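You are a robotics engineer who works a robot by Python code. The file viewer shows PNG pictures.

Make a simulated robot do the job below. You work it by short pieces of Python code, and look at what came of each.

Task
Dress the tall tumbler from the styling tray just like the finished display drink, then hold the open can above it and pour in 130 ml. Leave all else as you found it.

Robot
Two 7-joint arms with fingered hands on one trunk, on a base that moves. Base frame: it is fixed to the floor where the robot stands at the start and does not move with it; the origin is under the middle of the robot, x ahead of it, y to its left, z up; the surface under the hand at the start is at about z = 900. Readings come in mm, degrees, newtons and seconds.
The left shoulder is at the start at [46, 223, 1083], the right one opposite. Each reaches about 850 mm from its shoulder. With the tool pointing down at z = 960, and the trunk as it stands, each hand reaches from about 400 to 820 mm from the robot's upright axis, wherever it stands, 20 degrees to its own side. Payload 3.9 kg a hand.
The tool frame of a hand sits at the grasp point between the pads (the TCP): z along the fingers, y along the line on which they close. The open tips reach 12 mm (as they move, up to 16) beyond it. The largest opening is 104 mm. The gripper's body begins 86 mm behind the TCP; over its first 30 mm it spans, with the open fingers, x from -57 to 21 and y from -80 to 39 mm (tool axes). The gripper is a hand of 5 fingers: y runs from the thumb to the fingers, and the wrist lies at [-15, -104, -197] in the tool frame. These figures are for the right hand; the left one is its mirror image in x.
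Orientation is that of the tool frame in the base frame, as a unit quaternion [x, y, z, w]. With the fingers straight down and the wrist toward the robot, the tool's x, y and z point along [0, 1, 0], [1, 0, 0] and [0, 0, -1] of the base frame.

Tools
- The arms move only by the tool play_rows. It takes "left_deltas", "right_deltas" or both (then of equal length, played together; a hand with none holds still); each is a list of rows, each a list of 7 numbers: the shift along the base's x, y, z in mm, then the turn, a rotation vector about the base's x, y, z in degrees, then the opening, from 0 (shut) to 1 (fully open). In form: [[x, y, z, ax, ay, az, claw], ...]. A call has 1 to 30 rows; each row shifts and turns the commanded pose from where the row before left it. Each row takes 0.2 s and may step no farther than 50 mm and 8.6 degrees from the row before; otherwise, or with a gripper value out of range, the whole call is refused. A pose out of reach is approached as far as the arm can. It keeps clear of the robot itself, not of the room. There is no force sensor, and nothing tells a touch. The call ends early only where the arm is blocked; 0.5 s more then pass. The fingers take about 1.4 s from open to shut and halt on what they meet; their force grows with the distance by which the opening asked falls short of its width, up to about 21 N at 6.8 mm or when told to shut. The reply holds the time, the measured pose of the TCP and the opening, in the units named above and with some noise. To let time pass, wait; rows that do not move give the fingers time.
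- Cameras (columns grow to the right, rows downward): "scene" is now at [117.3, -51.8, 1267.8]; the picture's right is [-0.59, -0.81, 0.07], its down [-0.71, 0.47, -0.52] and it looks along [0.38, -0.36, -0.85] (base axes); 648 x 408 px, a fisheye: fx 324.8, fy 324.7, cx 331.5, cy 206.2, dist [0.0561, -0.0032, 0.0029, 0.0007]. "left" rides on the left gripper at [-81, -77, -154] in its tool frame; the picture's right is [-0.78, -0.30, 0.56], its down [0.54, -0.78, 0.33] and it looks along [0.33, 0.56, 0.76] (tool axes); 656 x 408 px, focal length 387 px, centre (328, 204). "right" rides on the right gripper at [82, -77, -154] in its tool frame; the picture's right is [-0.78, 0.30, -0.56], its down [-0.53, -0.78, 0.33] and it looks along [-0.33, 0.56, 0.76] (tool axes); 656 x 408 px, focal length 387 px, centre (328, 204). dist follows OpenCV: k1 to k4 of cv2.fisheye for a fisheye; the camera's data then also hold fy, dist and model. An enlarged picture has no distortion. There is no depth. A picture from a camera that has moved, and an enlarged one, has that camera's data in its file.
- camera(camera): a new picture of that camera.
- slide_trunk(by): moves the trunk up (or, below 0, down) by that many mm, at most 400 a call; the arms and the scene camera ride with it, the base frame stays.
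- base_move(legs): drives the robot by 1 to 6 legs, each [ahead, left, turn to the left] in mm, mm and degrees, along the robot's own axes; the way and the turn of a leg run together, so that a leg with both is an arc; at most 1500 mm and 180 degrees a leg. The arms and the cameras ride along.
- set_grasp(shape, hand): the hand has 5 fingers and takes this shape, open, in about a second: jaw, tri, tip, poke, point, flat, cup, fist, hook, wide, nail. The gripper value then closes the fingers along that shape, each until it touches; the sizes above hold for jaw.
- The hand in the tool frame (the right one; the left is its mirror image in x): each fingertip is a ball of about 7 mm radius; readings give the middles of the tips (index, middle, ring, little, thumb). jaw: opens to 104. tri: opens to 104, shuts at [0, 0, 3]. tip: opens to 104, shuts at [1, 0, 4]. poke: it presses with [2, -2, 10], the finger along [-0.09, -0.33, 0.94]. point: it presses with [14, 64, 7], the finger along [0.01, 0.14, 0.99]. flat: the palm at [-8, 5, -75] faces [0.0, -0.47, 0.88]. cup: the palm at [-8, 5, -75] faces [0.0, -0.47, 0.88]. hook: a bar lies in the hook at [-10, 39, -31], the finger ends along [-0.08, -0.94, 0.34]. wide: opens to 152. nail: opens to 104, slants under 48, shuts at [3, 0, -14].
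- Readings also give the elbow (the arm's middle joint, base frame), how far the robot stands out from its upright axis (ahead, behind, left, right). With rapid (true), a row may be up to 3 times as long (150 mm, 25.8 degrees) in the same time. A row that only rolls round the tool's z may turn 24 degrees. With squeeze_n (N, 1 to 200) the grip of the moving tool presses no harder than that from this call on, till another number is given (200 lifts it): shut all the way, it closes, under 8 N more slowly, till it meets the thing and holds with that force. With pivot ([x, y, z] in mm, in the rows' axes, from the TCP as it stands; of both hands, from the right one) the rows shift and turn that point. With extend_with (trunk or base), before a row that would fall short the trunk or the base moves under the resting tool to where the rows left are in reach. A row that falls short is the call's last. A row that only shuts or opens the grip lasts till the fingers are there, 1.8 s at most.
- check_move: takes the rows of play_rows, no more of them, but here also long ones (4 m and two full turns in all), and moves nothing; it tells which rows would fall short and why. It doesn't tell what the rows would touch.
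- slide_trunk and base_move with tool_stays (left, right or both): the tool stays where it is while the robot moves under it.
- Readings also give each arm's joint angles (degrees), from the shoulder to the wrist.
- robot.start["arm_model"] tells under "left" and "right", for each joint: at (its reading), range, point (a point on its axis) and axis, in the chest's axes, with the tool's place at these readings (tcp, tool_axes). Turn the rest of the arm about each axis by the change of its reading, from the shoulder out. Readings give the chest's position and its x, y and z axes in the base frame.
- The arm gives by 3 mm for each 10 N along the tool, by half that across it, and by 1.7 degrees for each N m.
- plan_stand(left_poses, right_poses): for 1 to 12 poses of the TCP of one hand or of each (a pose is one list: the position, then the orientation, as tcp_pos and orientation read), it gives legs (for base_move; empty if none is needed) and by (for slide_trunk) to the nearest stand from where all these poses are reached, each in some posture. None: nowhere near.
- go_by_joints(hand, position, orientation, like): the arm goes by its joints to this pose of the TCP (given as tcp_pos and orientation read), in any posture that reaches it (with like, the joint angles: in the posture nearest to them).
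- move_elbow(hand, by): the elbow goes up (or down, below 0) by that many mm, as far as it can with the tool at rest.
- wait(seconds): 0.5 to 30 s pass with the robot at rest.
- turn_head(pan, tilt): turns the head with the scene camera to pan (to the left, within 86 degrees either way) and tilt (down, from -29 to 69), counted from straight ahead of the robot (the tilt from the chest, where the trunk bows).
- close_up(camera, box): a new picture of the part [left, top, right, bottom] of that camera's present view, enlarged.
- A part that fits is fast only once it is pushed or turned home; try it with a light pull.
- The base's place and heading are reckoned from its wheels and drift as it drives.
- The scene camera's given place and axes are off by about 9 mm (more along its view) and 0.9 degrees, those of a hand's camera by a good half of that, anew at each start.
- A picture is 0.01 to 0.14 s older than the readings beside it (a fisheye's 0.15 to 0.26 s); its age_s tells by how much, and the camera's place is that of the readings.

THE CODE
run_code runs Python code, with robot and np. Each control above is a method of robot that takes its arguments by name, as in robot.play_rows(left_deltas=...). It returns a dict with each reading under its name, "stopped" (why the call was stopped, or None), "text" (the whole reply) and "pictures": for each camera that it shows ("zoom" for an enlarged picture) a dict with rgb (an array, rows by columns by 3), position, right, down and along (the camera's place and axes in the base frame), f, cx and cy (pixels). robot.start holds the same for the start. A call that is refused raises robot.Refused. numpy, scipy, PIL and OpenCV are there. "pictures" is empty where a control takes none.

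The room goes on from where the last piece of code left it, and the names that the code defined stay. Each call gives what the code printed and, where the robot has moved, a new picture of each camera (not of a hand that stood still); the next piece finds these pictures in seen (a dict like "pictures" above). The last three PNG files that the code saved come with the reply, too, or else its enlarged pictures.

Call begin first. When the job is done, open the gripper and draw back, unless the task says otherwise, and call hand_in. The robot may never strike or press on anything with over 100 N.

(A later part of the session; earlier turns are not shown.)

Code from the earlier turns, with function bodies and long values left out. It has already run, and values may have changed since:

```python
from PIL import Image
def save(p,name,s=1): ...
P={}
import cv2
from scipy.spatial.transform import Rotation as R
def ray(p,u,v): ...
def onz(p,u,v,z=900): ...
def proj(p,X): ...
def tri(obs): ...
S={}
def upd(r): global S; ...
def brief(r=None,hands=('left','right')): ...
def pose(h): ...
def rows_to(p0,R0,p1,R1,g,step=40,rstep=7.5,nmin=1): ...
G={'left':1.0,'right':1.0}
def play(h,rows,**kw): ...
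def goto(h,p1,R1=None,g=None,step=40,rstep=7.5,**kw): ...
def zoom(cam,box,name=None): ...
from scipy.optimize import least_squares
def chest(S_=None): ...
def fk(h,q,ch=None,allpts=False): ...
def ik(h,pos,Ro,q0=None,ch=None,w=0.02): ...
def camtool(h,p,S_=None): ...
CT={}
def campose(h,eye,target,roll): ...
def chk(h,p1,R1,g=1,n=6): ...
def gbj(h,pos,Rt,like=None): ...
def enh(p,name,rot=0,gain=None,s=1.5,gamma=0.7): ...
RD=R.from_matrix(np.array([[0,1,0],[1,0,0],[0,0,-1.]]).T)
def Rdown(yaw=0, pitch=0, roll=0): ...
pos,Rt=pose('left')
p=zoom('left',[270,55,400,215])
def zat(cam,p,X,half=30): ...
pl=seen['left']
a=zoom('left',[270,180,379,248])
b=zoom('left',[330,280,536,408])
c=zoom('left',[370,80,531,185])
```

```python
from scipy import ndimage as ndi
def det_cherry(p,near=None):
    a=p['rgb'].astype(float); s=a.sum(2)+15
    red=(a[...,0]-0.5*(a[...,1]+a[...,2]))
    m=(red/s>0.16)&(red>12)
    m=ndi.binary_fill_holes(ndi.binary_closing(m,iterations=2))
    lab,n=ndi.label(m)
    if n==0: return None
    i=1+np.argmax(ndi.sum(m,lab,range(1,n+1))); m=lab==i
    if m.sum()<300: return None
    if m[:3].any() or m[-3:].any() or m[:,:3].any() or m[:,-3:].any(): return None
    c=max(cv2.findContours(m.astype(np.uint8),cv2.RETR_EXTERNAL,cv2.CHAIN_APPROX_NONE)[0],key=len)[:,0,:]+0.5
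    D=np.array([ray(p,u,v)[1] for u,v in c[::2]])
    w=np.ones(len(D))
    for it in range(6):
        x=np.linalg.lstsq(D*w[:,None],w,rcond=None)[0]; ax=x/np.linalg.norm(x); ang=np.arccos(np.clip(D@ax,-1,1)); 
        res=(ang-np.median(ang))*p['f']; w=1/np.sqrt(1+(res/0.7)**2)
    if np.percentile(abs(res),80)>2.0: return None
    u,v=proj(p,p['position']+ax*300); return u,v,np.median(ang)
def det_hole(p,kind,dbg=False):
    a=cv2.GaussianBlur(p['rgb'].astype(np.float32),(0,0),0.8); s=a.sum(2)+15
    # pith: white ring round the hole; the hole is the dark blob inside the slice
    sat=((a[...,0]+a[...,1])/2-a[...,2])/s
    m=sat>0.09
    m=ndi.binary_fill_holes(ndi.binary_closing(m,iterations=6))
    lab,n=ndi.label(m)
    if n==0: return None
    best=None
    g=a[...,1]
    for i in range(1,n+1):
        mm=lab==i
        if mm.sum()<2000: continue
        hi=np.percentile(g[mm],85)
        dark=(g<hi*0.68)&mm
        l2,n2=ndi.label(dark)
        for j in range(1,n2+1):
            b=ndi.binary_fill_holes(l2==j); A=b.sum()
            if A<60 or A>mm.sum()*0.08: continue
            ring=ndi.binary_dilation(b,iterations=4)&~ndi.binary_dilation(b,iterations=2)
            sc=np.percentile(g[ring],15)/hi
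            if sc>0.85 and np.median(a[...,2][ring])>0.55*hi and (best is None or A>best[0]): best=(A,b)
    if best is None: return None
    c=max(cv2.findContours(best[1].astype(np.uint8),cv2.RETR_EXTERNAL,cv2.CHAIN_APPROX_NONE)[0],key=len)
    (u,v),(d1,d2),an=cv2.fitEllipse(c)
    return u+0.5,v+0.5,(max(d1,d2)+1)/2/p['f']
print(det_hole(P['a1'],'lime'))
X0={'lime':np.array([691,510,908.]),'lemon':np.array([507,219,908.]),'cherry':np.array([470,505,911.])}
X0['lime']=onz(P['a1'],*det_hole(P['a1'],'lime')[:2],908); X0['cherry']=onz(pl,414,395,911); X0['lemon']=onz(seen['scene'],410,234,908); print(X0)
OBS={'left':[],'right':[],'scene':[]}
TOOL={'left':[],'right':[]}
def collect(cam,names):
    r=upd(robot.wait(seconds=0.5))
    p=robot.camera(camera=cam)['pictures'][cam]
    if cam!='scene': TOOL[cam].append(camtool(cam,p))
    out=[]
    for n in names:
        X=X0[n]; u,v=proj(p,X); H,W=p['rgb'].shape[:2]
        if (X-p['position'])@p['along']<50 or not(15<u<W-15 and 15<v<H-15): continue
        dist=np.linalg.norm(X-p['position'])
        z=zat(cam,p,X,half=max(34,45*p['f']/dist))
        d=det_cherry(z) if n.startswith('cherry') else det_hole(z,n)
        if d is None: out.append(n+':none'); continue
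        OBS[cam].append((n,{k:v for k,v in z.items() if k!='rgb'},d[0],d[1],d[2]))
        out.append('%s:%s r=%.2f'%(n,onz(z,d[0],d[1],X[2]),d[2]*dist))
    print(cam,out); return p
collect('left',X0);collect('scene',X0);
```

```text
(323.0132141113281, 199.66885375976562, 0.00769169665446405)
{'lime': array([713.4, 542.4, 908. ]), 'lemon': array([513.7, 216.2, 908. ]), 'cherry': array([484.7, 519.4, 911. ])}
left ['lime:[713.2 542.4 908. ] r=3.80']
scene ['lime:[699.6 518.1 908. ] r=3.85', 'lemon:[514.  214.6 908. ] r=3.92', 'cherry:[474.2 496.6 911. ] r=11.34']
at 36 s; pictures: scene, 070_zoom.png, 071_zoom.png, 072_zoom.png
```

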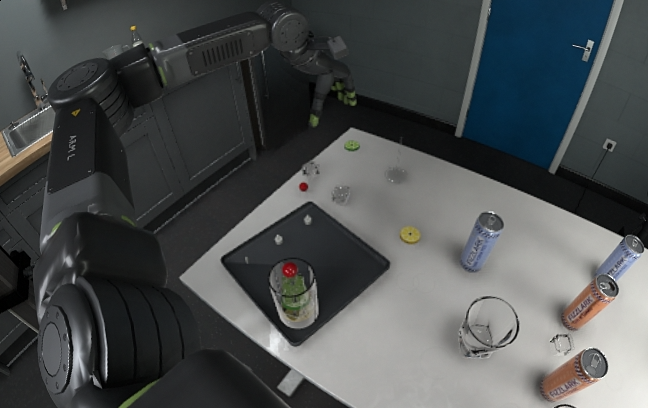

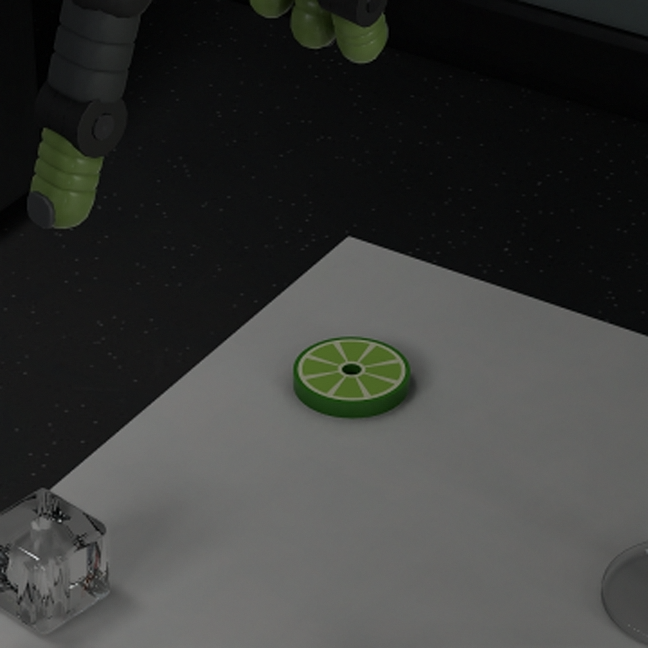

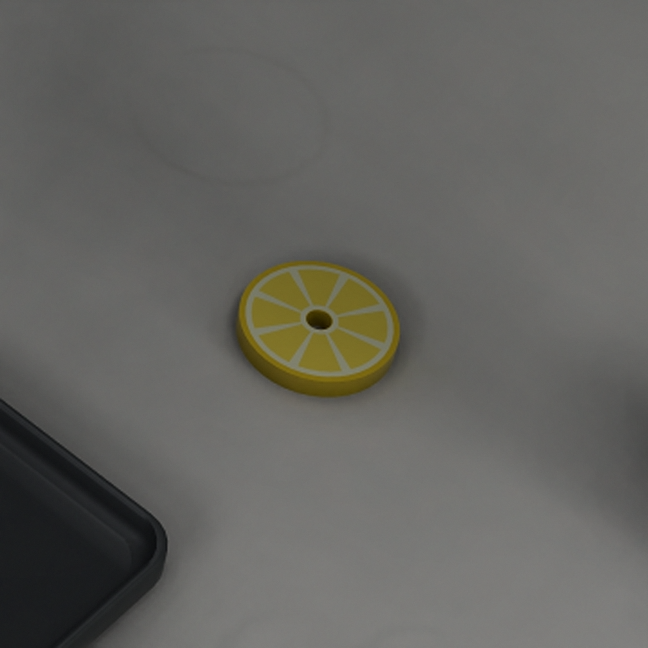

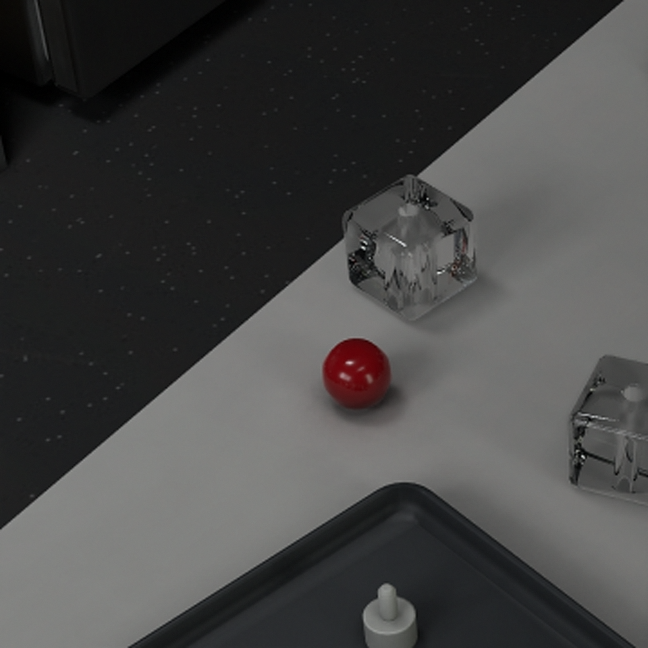

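```python
def can_go(h,p1,R1,n=8):
    p0,R0=pose(h); dp=(np.array(p1)-p0)/n; rv=(R1*R0.inv()).as_rotvec(degrees=True)/n
    t=robot.check_move(**{h+'_deltas':[list(map(float,list(dp)+list(rv)+[G[h]]))]*n})['text']
    return t.startswith('every'),t
def sgo(h,p1,R1=None,g=None,step=30,rstep=6,**kw):
    if R1 is None: R1=pose(h)[1]
    ok,t=can_go(h,p1,R1)
    if not ok: print('NOT REACHABLE',np.array(p1),t[:300]); return None
    return goto(h,p1,R1,g,step,rstep,**kw)
for pos,Rt in [([500,520,1080],Rdown(0)),([520,480,1080],Rdown(35)),([520,330,1100],Rdown(0,15)),([560,400,1090],Rdown(-35)),([600,330,1090],Rdown(-60,10)),([480,330,1100],Rdown(40,20))]:
    q,e1,e2=ik('left',np.array(pos),Rt); el=fk('left',q,allpts=True)[2][3]
    if el[0]<30 and el[1]>400: print('skip',pos,el); continue
    if sgo('left',pos,Rt) is None: continue
    if S['stopped']: break
    print(S['left_elbow']); p=collect('left',X0)
save(p,'a.png')
```

```text
[90.7, 540.7, 1276.5]
left ['lime:[712.2 541.2 908. ] r=3.89', 'cherry:[481.7 518.9 911. ] r=11.20']
[139.2, 522.9, 1297.9]
left ['lime:[709.5 539.9 908. ] r=4.16', 'cherry:[479.5 517.6 911. ] r=11.22']
[127.8, 525.4, 1287.4]
left ['lime:none', 'lemon:[518.9 231.9 908. ] r=5.78']
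[179.0, 500.6, 1288.6]
left ['lime:none', 'lemon:[522.  229.7 908. ] r=5.41']
[244.2, 455.4, 1259.9]
left ['lemon:[522.7 228.9 908. ] r=5.31']
[190.6, 491.3, 1308.3]
left ['lime:[710.  540.1 908. ] r=3.89', 'cherry:[480.2 517.8 911. ] r=11.31']
at 53 s; pictures: scene, left, a.png
```

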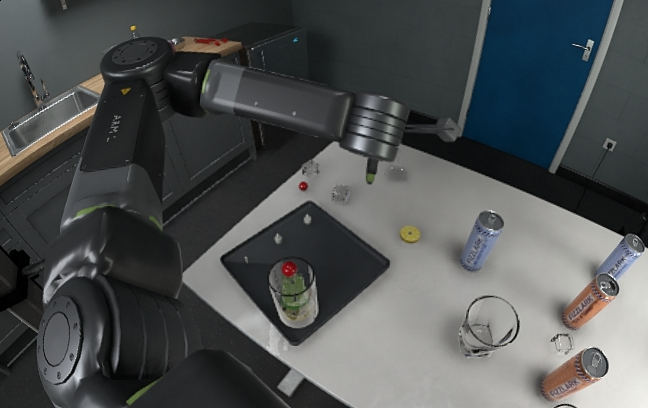

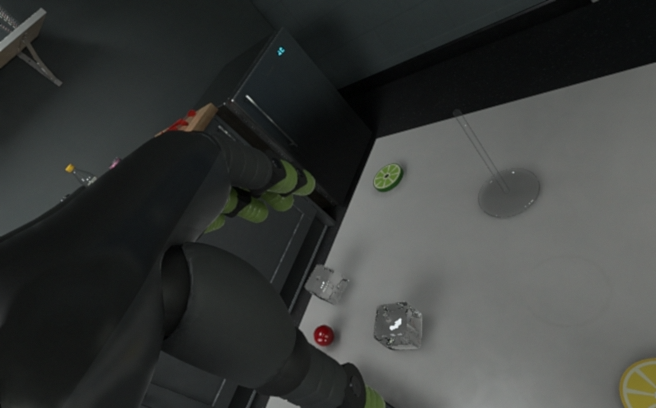

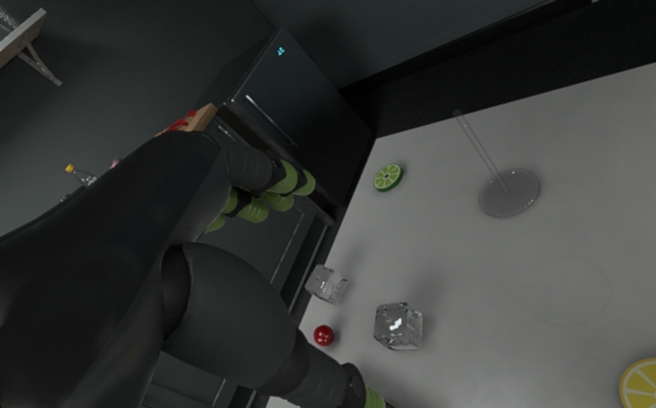

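```python
X0['lemon']=np.array([521,230,908.]); X0['cherry']=np.array([480.5,518,911.]); X0['lime']=np.array([711,540.5,908.])
ROD=[]
def rodshot(cam,p,X=np.array([670,375,965.]),half=None):
    u,v=proj(p,X)
    if 20<u<636 and 20<v<388:
        z=zat(cam,p,X,half=half or 75*p['f']/np.linalg.norm(X-p['position'])); ROD.append(z)
for pos,Rt in [([450,260,1100],Rdown(20,0)),([460,200,1130],Rdown(50,10)),([440,420,1100],Rdown(60,0)),([500,560,1060],Rdown(50,-10)),([520,590,1060],Rdown(0,-10)),([560,500,1100],Rdown(-50,0)),([480,380,1120],Rdown(-60,0,15)),([520,330,1120],Rdown(-20,0,-20))]:
    q,e1,e2=ik('left',np.array(pos),Rt); el=fk('left',q,allpts=True)[2][3]
    if el[0]<30 and el[1]>400: print('skip',pos,el); continue
    if sgo('left',pos,Rt) is None: continue
    if S['stopped']: break
    print(S['left_elbow']); p=collect('left',X0); rodshot('left',p)
save(p,'a.png'); print(len(OBS['left']),len(ROD))
```

```text
[180.6, 491.4, 1317.6]
left ['lime:none', 'lemon:[519.8 230.9 908. ] r=4.10', 'cherry:none']
[264.9, 386.9, 1373.7]
left ['lime:[711.5 541.9 908. ] r=3.98', 'lemon:[518.2 230.6 908. ] r=4.08', 'cherry:[480.9 519.9 911. ] r=11.22']
[132.5, 520.2, 1307.3]
left ['lime:[709.4 539.5 908. ] r=5.10', 'cherry:[479.2 517.2 911. ] r=11.23']
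[135.3, 521.5, 1286.5]
left ['lime:[709.4 540.2 908. ] r=5.46', 'cherry:[478.7 517.6 911. ] r=11.18']
[166.6, 515.6, 1272.1]
left ['lime:[712.6 541.2 908. ] r=4.13', 'cherry:[482.6 518.7 911. ] r=11.18']
[225.6, 468.9, 1267.8]
left ['lime:[716.7 539.3 908. ] r=4.12', 'lemon:[524.1 229.4 908. ] r=5.43', 'cherry:[486.7 516.8 911. ] r=11.15']
[108.4, 535.8, 1263.9]
left ['lemon:[522.1 227.3 908. ] r=4.17']
[159.2, 513.1, 1273.9]
left ['lime:none', 'lemon:[522.8 230.  908. ] r=4.26']
25 5
at 73 s; pictures: scene, left, a.png
```

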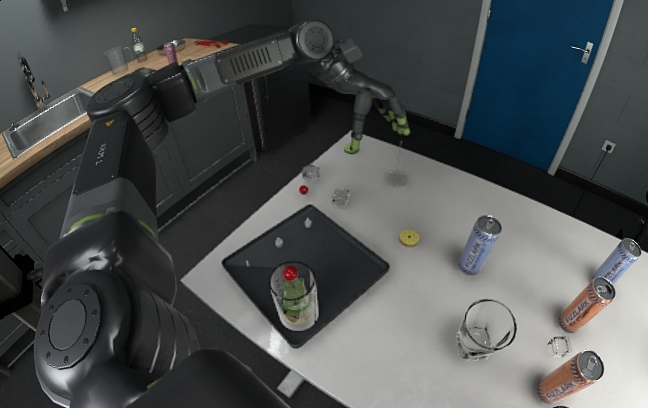

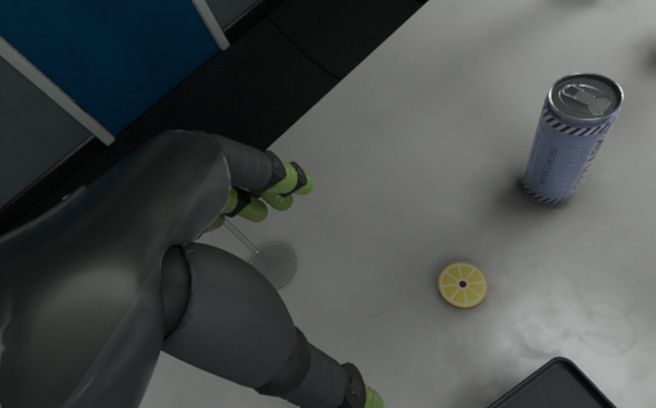

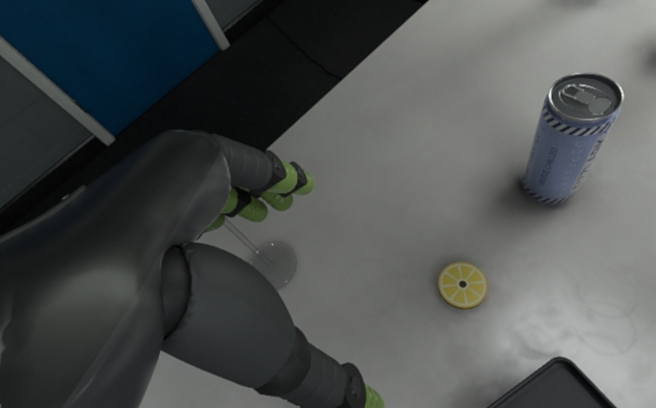

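```python
DC={'left':np.zeros(6),'right':np.zeros(6),'scene':np.zeros(6)}
def fix(p,cam,d=None):
    d=DC[cam] if d is None else d
    Rc=np.stack([p['right'],p['down'],p['along']],1); u,_,vt=np.linalg.svd(Rc); Rc=u@vt
    Rn=Rc@R.from_rotvec(d[3:6],degrees=True).as_matrix()
    q=dict(p); q['position']=p['position']+Rc@d[:3]; q['right'],q['down'],q['along']=Rn.T
    return q
def resid(cam,d,X,obs=None):
    out=[]
    for n,p,u,v,_ in (obs or OBS[cam]):
        q=fix(p,cam,d); uv=proj(q,X[n]); out.append((uv-[u,v])/p['f']*((X[n]-q['position'])@q['along']))
    return np.array(out)
names=list(X0)
def f(x):
    X={n:x[6+3*i:9+3*i] for i,n in enumerate(names)}
    return np.r_[resid('left',x[:6],X).ravel()/0.3,x[:3]/4,x[3:6]/0.5]
s=least_squares(f,np.r_[np.zeros(6),np.concatenate([X0[n] for n in names])],loss='soft_l1',f_scale=2)
cov=np.linalg.inv(s.jac.T@s.jac)
np.set_printoptions(precision=2)
print(s.x[:6],np.sqrt(np.diag(cov))); X={n:s.x[6+3*i:9+3*i] for i,n in enumerate(names)}; print(X)
rr=resid('left',s.x[:6],X); print(rr.std(),[ (o[0],r.round(1).tolist()) for o,r in zip(OBS['left'],rr)])
DC['left']=s.x[:6]; X0.update(X)
print(np.array([t for t,_ in TOOL['left']]).mean(0),np.array([t for t,_ in TOOL['left']]).std(0))
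```

```text
[ 3.58 -3.21  0.79 -0.42  0.16 -0.15] [0.72 0.68 0.53 0.08 0.09 0.1  0.43 0.34 0.81 0.23 0.23 0.65 0.24 0.28 0.69]
{'lime': array([712.24, 538.15, 904.22]), 'lemon': array([519.95, 226.77, 905.96]), 'cherry': array([482.  , 514.15, 908.59])}
0.6287927955408626 [('lime', [0.7, -0.7]), ('lime', [-0.2, -0.4]), ('cherry', [0.0, -1.0]), ('lime', [-0.6, -0.6]), ('cherry', [-0.3, -1.0]), ('lemon', [0.1, -0.9]), ('lemon', [-0.3, 0.2]), ('lemon', [-0.9, 0.3]), ('lime', [-0.4, -0.2]), ('cherry', [-0.5, 0.0]), ('lemon', [0.2, 0.7]), ('lime', [0.2, 0.0]), ('lemon', [0.1, 1.3]), ('cherry', [0.0, 0.5]), ('lime', [0.1, 0.2]), ('cherry', [0.1, 0.1]), ('lime', [-0.1, 0.4]), ('cherry', [0.3, -0.5]), ('lime', [-0.0, 0.0]), ('cherry', [0.3, 0.0]), ('lime', [0.9, 0.5]), ('lemon', [1.9, -1.1]), ('cherry', [1.1, 0.3]), ('lemon', [-1.2, 0.1]), ('lemon', [-0.5, 1.3])]
[ -81.88  -77.02 -153.93] [0.96 1.21 0.78]
at 73 s; pictures: none, as the robot has not moved
```

```python
L=[]
for i in range(8):
    r=upd(robot.wait(seconds=0.5))
    z=zoom('left',[410,250,519,318]); d=det_hole(z,'lemon')
    Rc=R.from_matrix(np.stack([z['right'],z['down'],z['along']],1))
    if i==0: Rc0=Rc; Rt0=pose('left')[1]
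    print(pose('left')[0],(pose('left')[1]*Rt0.inv()).as_rotvec(degrees=True),z['position'],(Rc*Rc0.inv()).as_rotvec(degrees=True),np.array(d[:2]),onz(fix(z,'left'),d[0],d[1],906), S['robot x, y, heading'])
print(type(S['left_orientation']),S['left_orientation'],z['f'])
```

```text
[ 522.9  330.3 1121.8] [0. 0. 0.] [ 442.6  333.1 1295.2] [0. 0. 0.] [318.03 205.12] [520.55 225.42 906.  ] [-1.1, 1.0, -0.1]
[ 522.9  330.4 1121.8] [0. 0. 0.] [ 442.6  333.2 1295.2] [0. 0. 0.] [318.32 204.89] [520.54 225.48 906.  ] [-1.1, 1.0, -0.1]
[ 522.9  330.4 1121.8] [0. 0. 0.] [ 442.7  333.1 1295.1] [ 0.    0.01 -0.  ] [318.1  204.92] [520.6  225.44 906.  ] [-1.1, 1.0, -0.1]
[ 522.9  330.3 1121.8] [0. 0. 0.] [ 442.7  333.1 1295.2] [ 0.    0.   -0.01] [317.94 205.04] [520.62 225.43 906.  ] [-1.1, 1.0, -0.1]
[ 522.9  330.3 1121.8] [0. 0. 0.] [ 442.7  333.1 1295.1] [ 0.    0.   -0.01] [317.95 205.05] [520.6  225.46 906.  ] [-1.1, 1.0, -0.1]
[ 522.9  330.3 1121.8] [0. 0. 0.] [ 442.7  333.1 1295.1] [ 0.    0.   -0.01] [318.   204.99] [520.6  225.44 906.  ] [-1.1, 1.0, -0.1]
[ 522.9  330.3 1121.8] [0. 0. 0.] [ 442.7  333.1 1295.1] [ 0.01  0.01 -0.  ] [318.03 204.9 ] [520.59 225.46 906.  ] [-1.1, 1.0, -0.1]
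[ 522.9  330.3 1121.8] [0. 0. 0.] [ 442.7  333.1 1295.1] [ 0.    0.01 -0.  ] [318.07 204.92] [520.6  225.45 906.  ] [-1.1, 1.0, -0.1]
<class 'list'> [0.808, 0.563, -0.141, 0.098] 2322.6
at 77 s; pictures: scene, 177_zoom.png, 179_zoom.png, 181_zoom.png
```

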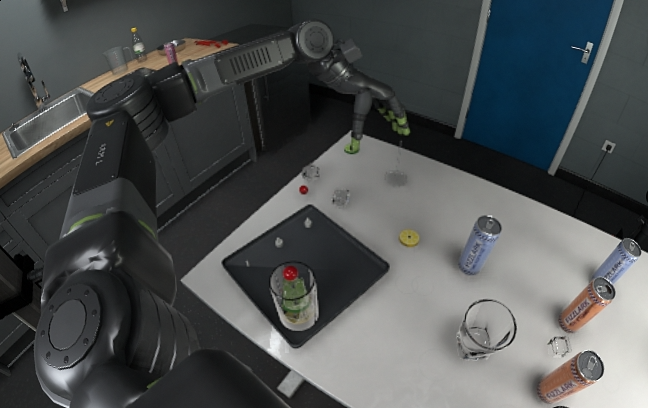

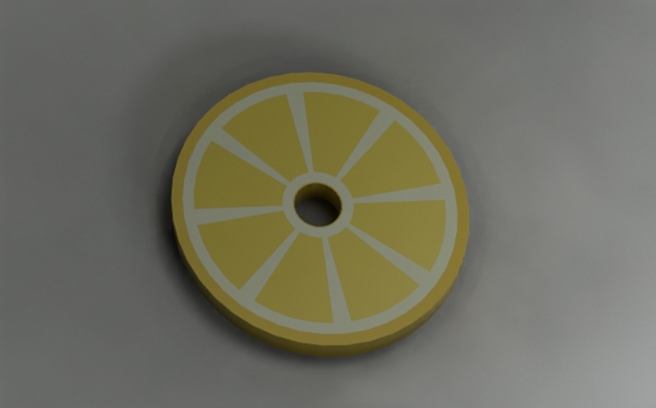

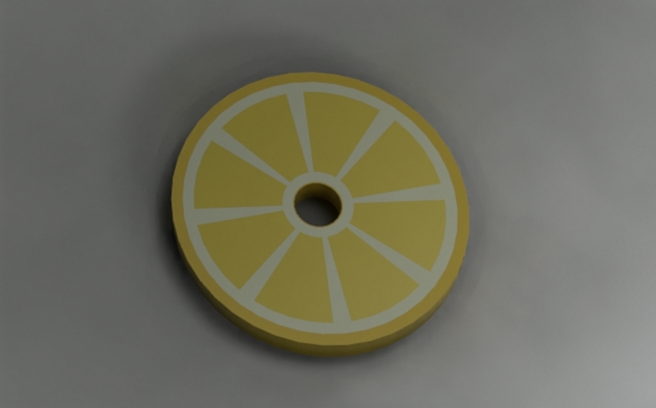

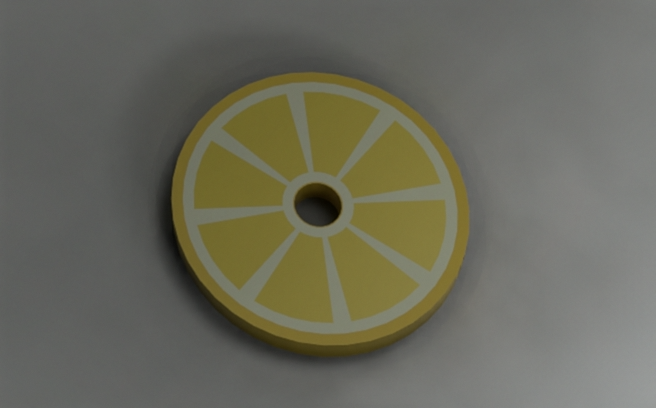

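```python
def mosaic(ps,name,cols=2,gamma=0.8,marks=None,s=1):
    ims=[]
    for i,p in enumerate(ps):
        a=p['rgb'].astype(float)/255; a=np.clip(a/max(np.percentile(a,99),0.2),0,1)**gamma
        a=np.ascontiguousarray((a*255).astype(np.uint8))
        if s!=1: a=cv2.resize(a,None,fx=s,fy=s,interpolation=cv2.INTER_CUBIC)
        if marks is not None:
            for uv in np.atleast_2d(marks[i]):
                cv2.circle(a,(int(round((uv[0]*s-0.5)*16)),int(round((uv[1]*s-0.5)*16))),16,(255,0,0),-1,cv2.LINE_AA,4)
        ims.append(a)
    H=max(a.shape[0] for a in ims); W=max(a.shape[1] for a in ims); rws=(len(ims)+cols-1)//cols
    M=np.zeros((H*rws,W*min(cols,len(ims)),3),np.uint8)
    for i,a in enumerate(ims): M[i//cols*H:i//cols*H+a.shape[0],i%cols*W:i%cols*W+a.shape[1]]=a
    Image.fromarray(M).save(name)
mosaic(ROD[:4],'a.png'); mosaic([ROD[4],P['c1']],'b.png')
```

```text
at 77 s; pictures: a.png, b.png
```

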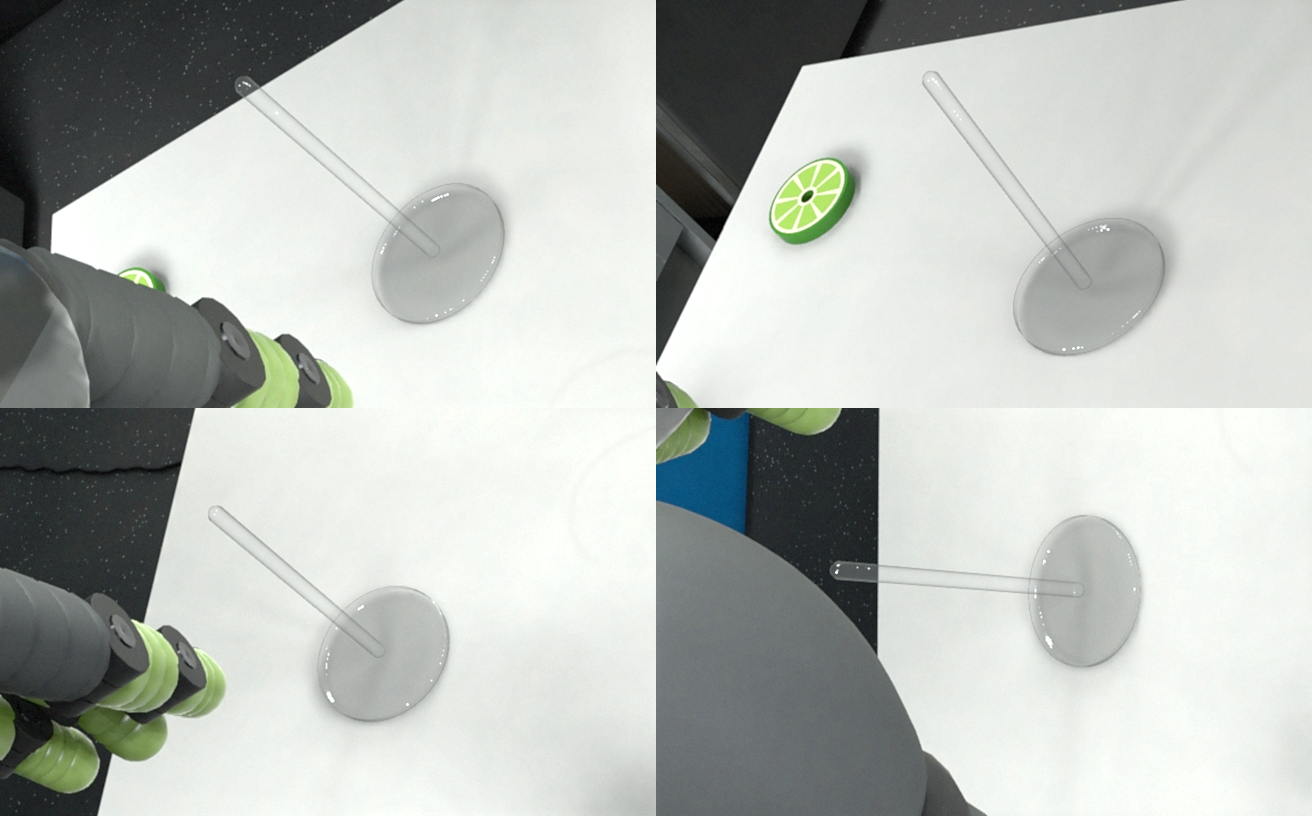

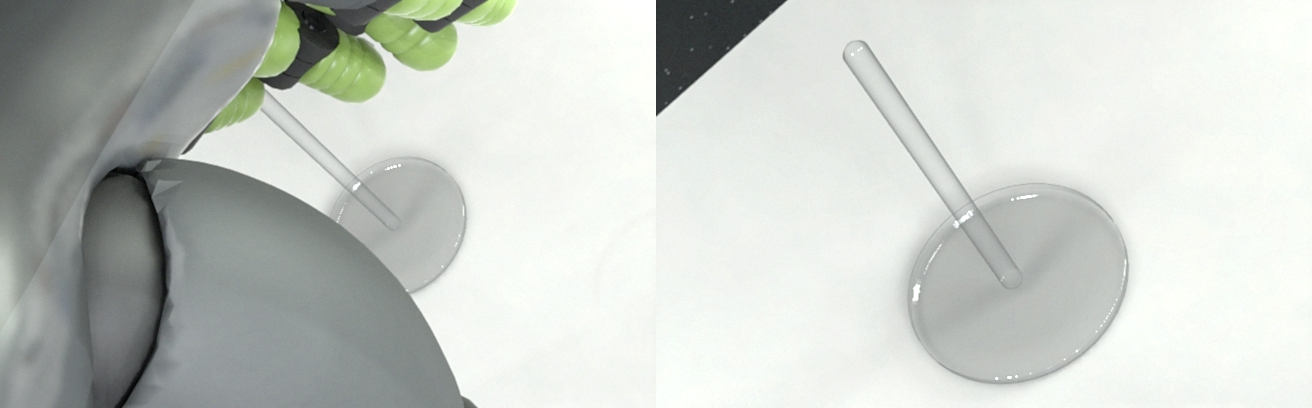

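```python
F=lambda p,c='left':fix(p,c)
tip,e=tri([(F(ROD[0]),245,86),(F(ROD[1]),932-656,80),(F(ROD[2]),217,514-408),(F(ROD[3]),840-656,571-408),(F(P['c1']),200,53)]); print('tip ball centre',tip,e)
ft,e=tri([(F(ROD[0]),432,250),(F(ROD[1]),1084-656,282),(F(ROD[2]),378,650-408),(F(ROD[3]),1077-656,590-408),(F(P['c1']),355,277.5),(F(ROD[4]),393,223)]); print('foot',ft,e)
p=F(P['c1'])
for uv in [(252,300),(472,268),(380,183),(345,384),(300,205),(430,350)]: print(np.linalg.norm(onz(p,*uv,ft[2]-1)[:2]-ft[:2]))
a=onz(p,187,55,tip[2]);b=onz(p,212,47,tip[2]); print('rod dia',np.linalg.norm(a-b))
# lemon
zl=F(z); 
for uv in [(172,203),(467,225),(310,73),(335,346)]: print('lemon r',np.linalg.norm(onz(zl,*uv,906)[:2]-onz(zl,318,205,906)[:2]))
for uv in [(294,205),(342,205),(318,182),(318,227)]: print('hole r',np.linalg.norm(onz(zl,*uv,906)[:2]-onz(zl,318,205,906)[:2]))
p=F(P['a1'])
for uv in [(355,330),(620,260),(520,149),(460,457)]: print('lime r',np.linalg.norm(onz(p,uv[0]/1.5,uv[1]/1.5,905)[:2]-onz(p,323,199.7,905)[:2]))
# cubes: hole tops
cA,e=tri([(F(P['b1']),977/2,229/2),(F(P['z6']),547,114)]); print('cubeA',cA,e)
cB,e=tri([(F(P['b1']),177/2,428/2),(F(P['z6']),222,228)]); print('cubeB',cB,e)
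ch,e=tri([(F(P['d1']),656-777/2,408-125/2),(F(P['l0']),323.5,289)]); print('display cherry',ch,e)
```

```text
tip ball centre [ 680.18  363.99 1017.46] [0.6, 0.3, 0.8, 0.9, 0.6]
foot [680.31 363.74 903.79] [0.7, 0.2, 0.8, 1.1, 0.8, 1.3]
30.544399871970544
29.926113610755102
29.49172628663285
31.74695455317083
31.83775736245896
31.16492236242099
rod dia 5.7799817003574265
lemon r 22.9818378941769
lemon r 22.61706910346089
lemon r 22.883714824671316
lemon r 23.052310742495365
hole r 3.7303214394746984
hole r 3.710991185977197
hole r 3.905469531911262
hole r 3.701257151541528
lime r 22.69158457812936
lime r 22.66958442256479
lime r 22.67269757219218
lime r 23.110216002725302
cubeA [514.39 421.04 931.1 ] [0.1, 0.1]
cubeB [538.33 541.88 931.37] [0.1, 0.1]
display cherry [ 231.17  290.63 1041.74] [1.0, 1.0]
at 77 s; pictures: none, as the robot has not moved
```

```python
sgo('left',[520,300,1120],Rdown(0))
r=upd(robot.turn_head(pan=28,tilt=38))
TAB={}
pics=[]
for sh in ('tri','tip','nail'):
    r=upd(robot.set_grasp(shape=sh,hand='left')); TAB[sh]=[]
    for g in (1,0.6,0.45,0.32,0.2,0.06,0):
        r=play('left',[[0,0,0,0,0,0,g]]); r=upd(robot.wait(seconds=0.5))
        TAB[sh].append((g,S['left_grip_width'],np.array(S['left_fingertips'])))
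        print(sh,g,S['left_grip_width'],S['left_fingertips'])
        if g==0.45:
            ps=robot.camera(camera='scene')['pictures']['scene']
            pics.append(zat('scene',ps,pose('left')[0]+[-20,0,50],half=70))
            pics.append(robot.camera(camera='left')['pictures']['left'])
    r=play('left',[[0,0,0,0,0,0,1]])
mosaic(pics[0::2],'a.png',cols=3); mosaic(pics[1::2],'b.png',cols=2)
```

```text
tri 1 101.8 [[-7.9, 58.0, 3.3], [8.6, 59.5, 3.7], [23.8, -7.0, -54.9], [35.6, -7.6, -62.0], [0.4, -60.3, 2.6]]
tri 0.6 62.8 [[-9.0, 38.4, 3.8], [8.0, 38.1, 3.4], [23.8, -7.0, -54.9], [35.6, -7.6, -62.0], [0.1, -39.4, 2.3]]
tri 0.45 46.8 [[-8.0, 29.4, 4.2], [9.5, 31.2, 3.4], [23.8, -7.0, -54.9], [37.3, -7.9, -61.6], [0.1, -32.4, 3.5]]
tri 0.32 32.6 [[-8.9, 23.4, 4.3], [8.9, 24.1, 4.2], [23.8, -7.0, -54.9], [37.6, -8.3, -61.3], [-0.2, -23.7, 3.2]]
tri 0.2 20.1 [[-8.9, 17.3, 3.3], [8.8, 18.0, 4.2], [24.5, -6.4, -55.9], [37.4, -8.1, -61.4], [0.0, -18.7, 2.9]]
tri 0.06 7.1 [[-9.2, 10.1, 3.6], [9.3, 12.2, 4.3], [24.8, -7.0, -54.5], [35.8, -7.8, -61.5], [-0.7, -10.8, 2.9]]
tri 0 0.0 [[-4.9, 5.4, 4.9], [10.4, 1.7, 2.9], [25.1, -7.3, -61.0], [36.7, -6.4, -68.2], [1.0, -1.0, 0.9]]
tip 1 97.8 [[-1.1, 57.8, 1.4], [8.9, -4.1, -47.7], [23.9, -8.0, -56.3], [36.4, -8.5, -62.6], [0.7, -58.9, 1.8]]
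tip 0.6 60.7 [[0.6, 36.9, 3.7], [8.9, -4.1, -47.7], [24.9, -7.5, -56.7], [37.0, -8.5, -61.0], [0.1, -38.8, 3.3]]
tip 0.45 47.1 [[0.6, 30.5, 3.8], [8.9, -4.1, -47.7], [24.9, -7.5, -56.7], [36.6, -7.8, -62.2], [-0.8, -31.7, 2.8]]
tip 0.32 33.2 [[-0.6, 22.8, 4.0], [8.0, -4.6, -46.7], [25.6, -6.3, -55.2], [35.7, -7.2, -60.4], [0.7, -24.6, 2.6]]
tip 0.2 20.0 [[-0.1, 17.8, 3.7], [8.5, -4.0, -46.2], [24.6, -6.9, -55.0], [36.3, -7.3, -62.4], [0.5, -18.1, 3.1]]
tip 0.06 6.7 [[-0.3, 10.2, 4.1], [8.4, -4.0, -46.8], [24.9, -7.1, -54.8], [37.3, -7.5, -62.7], [1.1, -10.6, 3.5]]
tip 0 0.0 [[-1.6, 3.2, 4.4], [8.7, -4.8, -54.8], [26.0, -6.9, -63.1], [36.0, -6.8, -68.3], [3.4, -3.2, 2.0]]
nail 1 99.8 [[-1.2, 54.5, 4.7], [8.4, -4.6, -46.3], [24.3, -6.9, -54.4], [36.0, -9.1, -61.9], [0.2, -58.7, 1.8]]
nail 0.6 62.3 [[-0.3, 37.8, -3.3], [8.4, -4.6, -46.3], [24.3, -6.9, -54.4], [36.0, -7.9, -60.1], [0.2, -39.1, -3.9]]
nail 0.45 47.2 [[-1.5, 31.2, -14.3], [9.6, -4.2, -47.5], [25.2, -6.8, -55.6], [37.0, -8.3, -61.6], [-0.5, -31.4, -15.4]]
nail 0.32 32.7 [[-1.9, 23.5, -12.6], [9.6, -4.2, -47.5], [25.2, -6.8, -55.6], [36.1, -8.3, -62.3], [-0.7, -24.2, -14.5]]
nail 0.2 20.2 [[-1.7, 18.3, -14.3], [8.9, -4.2, -46.9], [24.7, -7.1, -54.7], [35.6, -8.4, -62.6], [-1.7, -18.4, -15.5]]
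nail 0.06 6.2 [[-4.4, 9.9, -12.9], [9.6, -4.5, -46.7], [25.2, -6.7, -54.8], [35.6, -7.7, -60.8], [-3.0, -12.4, -15.1]]
nail 0 0.1 [[-4.7, 2.9, -13.9], [9.0, -4.6, -54.7], [24.6, -6.5, -60.9], [36.1, -7.4, -68.0], [-3.1, -5.7, -14.9]]
at 124 s; pictures: scene, left, a.png, b.png
```

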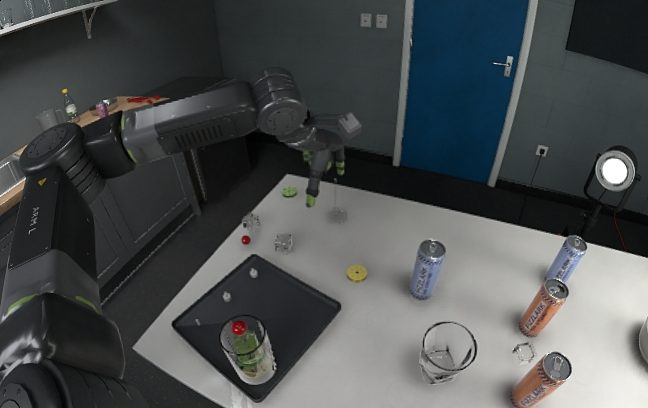

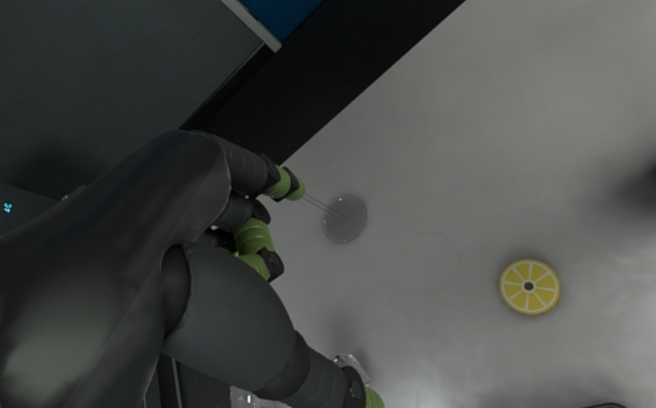

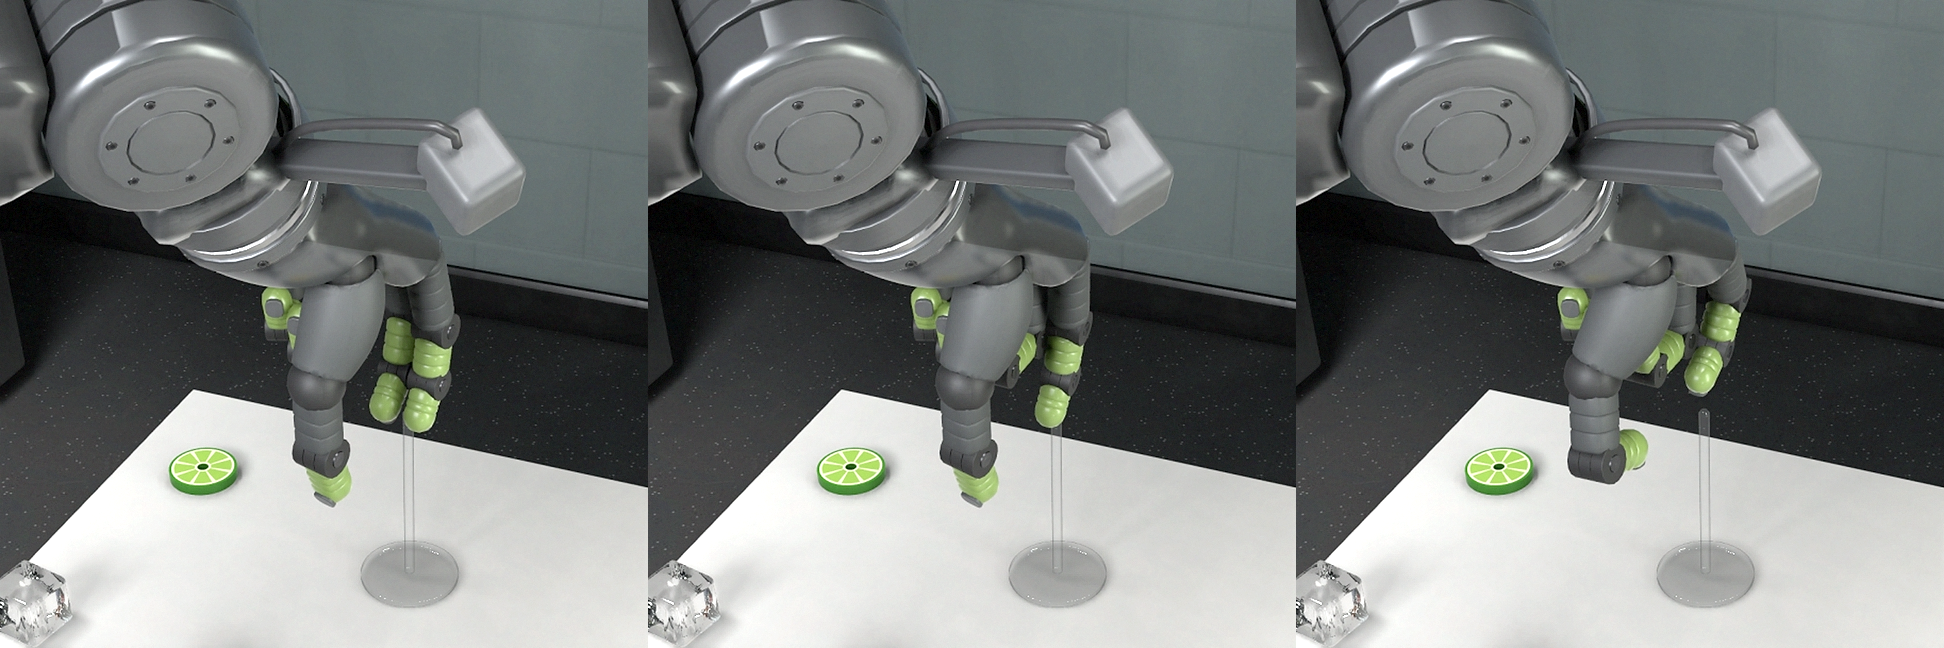

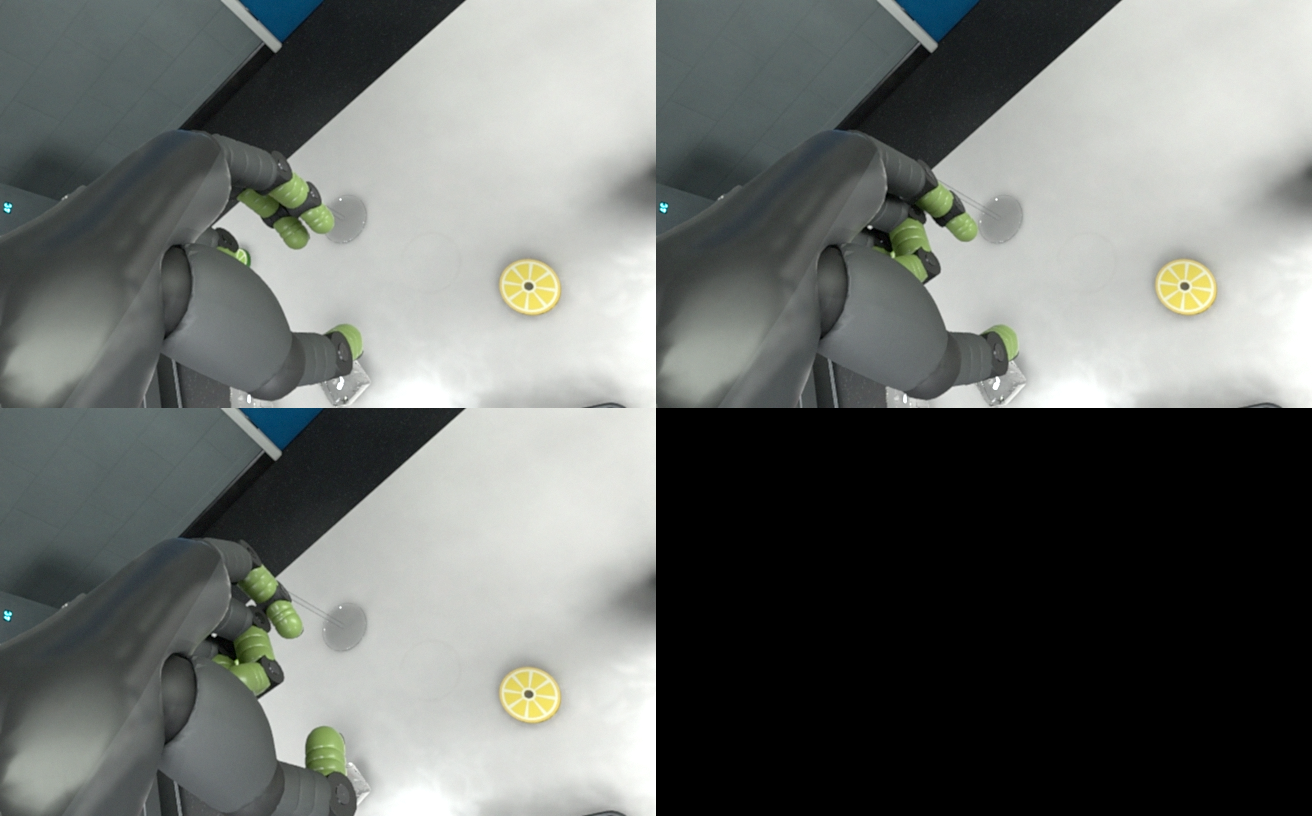

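```python
CT['left']=(np.array([t for t,_ in TOOL['left']]).mean(0),R.from_matrix([r for _,r in TOOL['left']]).mean().as_matrix())
def toolpose(h,p):
    Rc=np.stack([p['right'],p['down'],p['along']],1); u,_,vt=np.linalg.svd(Rc); Rc=u@vt
    Rt=Rc@CT[h][1].T
    return p['position']-Rt@CT[h][0],R.from_matrix(Rt)
def cam(h):
    return robot.camera(camera=h)['pictures'][h]
def wait(t=0.5): return upd(robot.wait(seconds=t))
def shift(h,d,rv=(0,0,0),g=None,step=10,rstep=3,**kw):
    d=np.array(d,float); rv=np.array(rv,float); g=G[h] if g is None else g
    n=int(max(1,np.ceil(np.linalg.norm(d)/step),np.ceil(np.linalg.norm(rv)/rstep)))
    return play(h,[list(map(float,list(d/n)+list(rv/n)+[g]))]*n,**kw)
def fine(h,p1,R1,n=2,step=10):
    for i in range(n):
        t,Rt=toolpose(h,cam(h)); d=np.array(p1)-t; rv=(R1*Rt.inv()).as_rotvec(degrees=True)
        if np.linalg.norm(d)<0.4 and np.linalg.norm(rv)<0.25: break
        shift(h,d,rv,step=step); wait()
    t,Rt=toolpose(h,cam(h)); print('at',t,'rot err',(R1*Rt.inv()).as_rotvec(degrees=True),'reading',S[h+'_tcp_pos'])
upd(robot.set_grasp(shape='tri',hand='left'))
play('left',[[0,0,0,0,0,0,0.62]])
RL=Rdown(10)
sgo('left',[520,227,1000],RL); sgo('left',[520,227,945],RL,step=15); wait()
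fine('left',[520,227,945],RL)
p=cam('left'); z=zat('left',F(p),X0['lemon'],half=70); d=det_hole(z,'lemon'); print(d, onz(F(z),d[0],d[1],906)); brief(hands=['left'])
mosaic([z],'a.png',s=1.5)
```

```text
at [519.7  225.23 945.95] rot err [-0.01 -0.03  0.09] reading [519.7, 226.9, 943.5]
(330.4421081542969, 203.5189971923828, 0.017245601819409262) [519.97 226.09 906.  ]
t 131.9 stopped None
left [519.7, 226.9, 943.5] [0.643, 0.766, 0.0, 0.0] w 65.6 J [92.0, 48.5, -109.6, 105.7, 47.0, -62.2, 83.3] elb [241.6, 457.0, 1237.1]
at 132 s; pictures: scene, left, a.png
```

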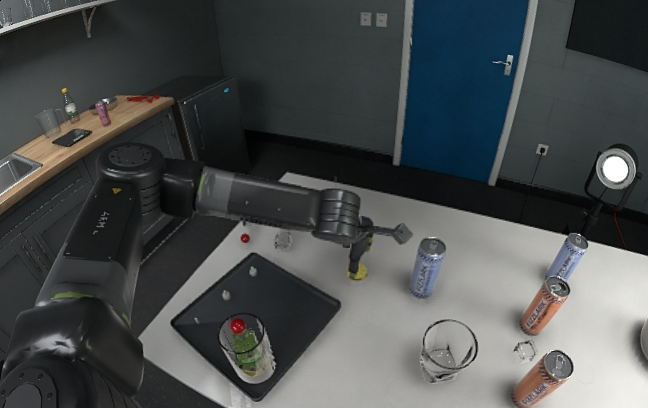

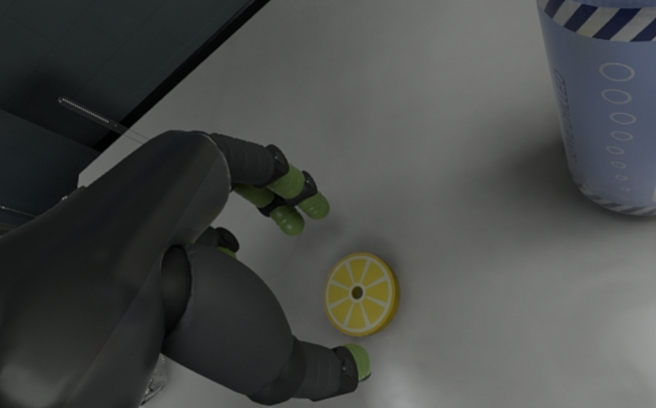

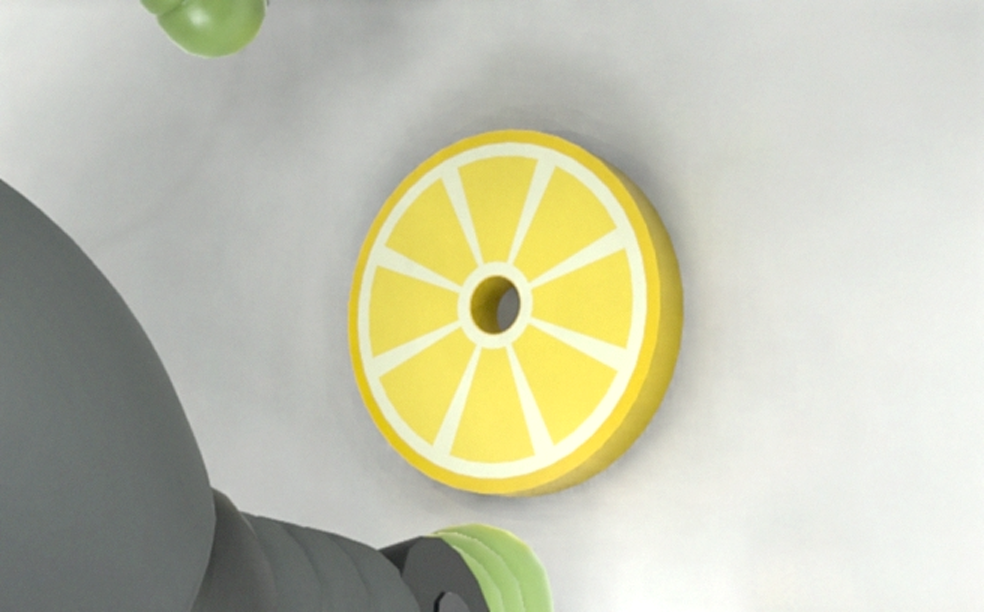

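```python
def basis(n):
    n=np.array(n,float)/np.linalg.norm(n); a=np.cross(n,[0,1,0.]) if abs(n[1])<0.9 else np.cross(n,[1,0,0.]); a/=np.linalg.norm(a); return a,np.cross(n,a),n
def ring_pts(p,c,n,r0,w=2.0,ch=2,sign=-1):
    a,b,n=basis(n); img=cv2.GaussianBlur(p['rgb'][...,ch].astype(np.float32),(0,0),0.8)
    rs=np.linspace(r0-w,r0+w,81); out=[]; st=[]
    for th in np.radians(np.arange(0,360,3)):
        X=c+np.outer(rs,np.cos(th)*a+np.sin(th)*b); uv=proj(p,X)
        if uv.min()<2 or uv[:,0].max()>img.shape[1]-2 or uv[:,1].max()>img.shape[0]-2: continue
        pr=ndi.map_coordinates(img,[uv[:,1]-0.5,uv[:,0]-0.5],order=1); g=sign*ndi.gaussian_filter1d(pr,1.5,order=1)
        i=np.argmax(g[2:-2])+2; dd=0.5*(g[i-1]-g[i+1])/min(g[i-1]-2*g[i]+g[i+1],-1e-6); dd=np.clip(dd,-1,1)
        out.append(uv[i]+dd*(uv[i+1]-uv[i])); st.append(g[i])
    out=np.array(out); st=np.array(st); return out[st>0.45*np.percentile(st,75)]
def fit_ring(p,c,n,r,free='depth',its=3):
    c=np.array(c,float); n=np.array(n,float)
    for it in range(its):
        uv=ring_pts(p,c,n,r,w=2.0 if it==0 else 1.0); D=np.array([ray(p,*x)[1] for x in uv]); o=p['position']
        a,b,n0=basis(n)
        def unpack(x):
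            nn=n0+x[3]*a+x[4]*b; nn/=np.linalg.norm(nn)
            return (c+x[:3],nn,r) if free=='depth' else (c+[x[0],x[1],0],nn,r+x[2])
        def f(x):
            cc,nn,rr=unpack(x); Xp=o+D*(((cc-o)@nn)/(D@nn))[:,None]; return np.linalg.norm(Xp-cc,axis=1)-rr
        s=least_squares(f,np.zeros(5),loss='cauchy',f_scale=0.05); c,n,r=unpack(s.x)
    return c,n,r,np.median(abs(s.fun)),len(uv)
zz=F(z); print(fit_ring(zz,onz(zz,d[0],d[1],906),[0,0,1],21,'r'))
print(fit_ring(zl,onz(zl,318,205,906),[0,0,1],21,'r'))
pa=F(P['a1']); print(fit_ring(pa,onz(pa,323,199.7,905),[0,0,1],21,'r'))
RR=20.9
for dz in (-12,-12,-6):
    shift('left',[0,0,dz],step=6); wait()
    p=cam('left'); t,Rt=toolpose('left',p); z=zat('left',F(p),X0['lemon'],half=70); zz=F(z); d=det_hole(z,'lemon')
    print(t,S['left_tcp_pos'],onz(zz,d[0],d[1],906),fit_ring(zz,onz(zz,d[0],d[1],906),[0,0,1],21,'r'))
mosaic([z],'a.png',s=1.5)
```

```text
(array([520.05, 226.18, 906.  ]), array([0., 0., 1.]), np.float64(21.29328089610056), np.float64(0.018857791823528203), 120)
(array([520.65, 225.42, 906.  ]), array([ 0., -0.,  1.]), np.float64(21.21659933065314), np.float64(0.01788842931647494), 120)
(array([711.74, 538.83, 905.  ]), array([ 0., -0.,  1.]), np.float64(21.20986026402009), np.float64(0.02095553205110967), 120)
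[519.6  226.55 934.47] [518.6, 227.3, 932.8] [521.46 228.42 906.  ] (array([521.55, 228.54, 906.  ]), array([ 0., -0.,  1.]), np.float64(21.375702528627833), np.float64(0.025495029628419985), 120)
[519.33 226.72 921.32] [518.5, 227.1, 920.8] [519.76 226.96 906.  ] (array([519.85, 227.09, 906.  ]), array([0., 0., 1.]), np.float64(21.178059372230095), np.float64(0.02203261707911075), 120)
[518.55 224.46 916.13] [519.1, 226.1, 915.9] [519.61 226.25 906.  ] (array([519.72, 226.37, 906.  ]), array([0., 0., 1.]), np.float64(21.236967702629528), np.float64(0.020327601395123907), 120)
at 136 s; pictures: scene, left, a.png
```

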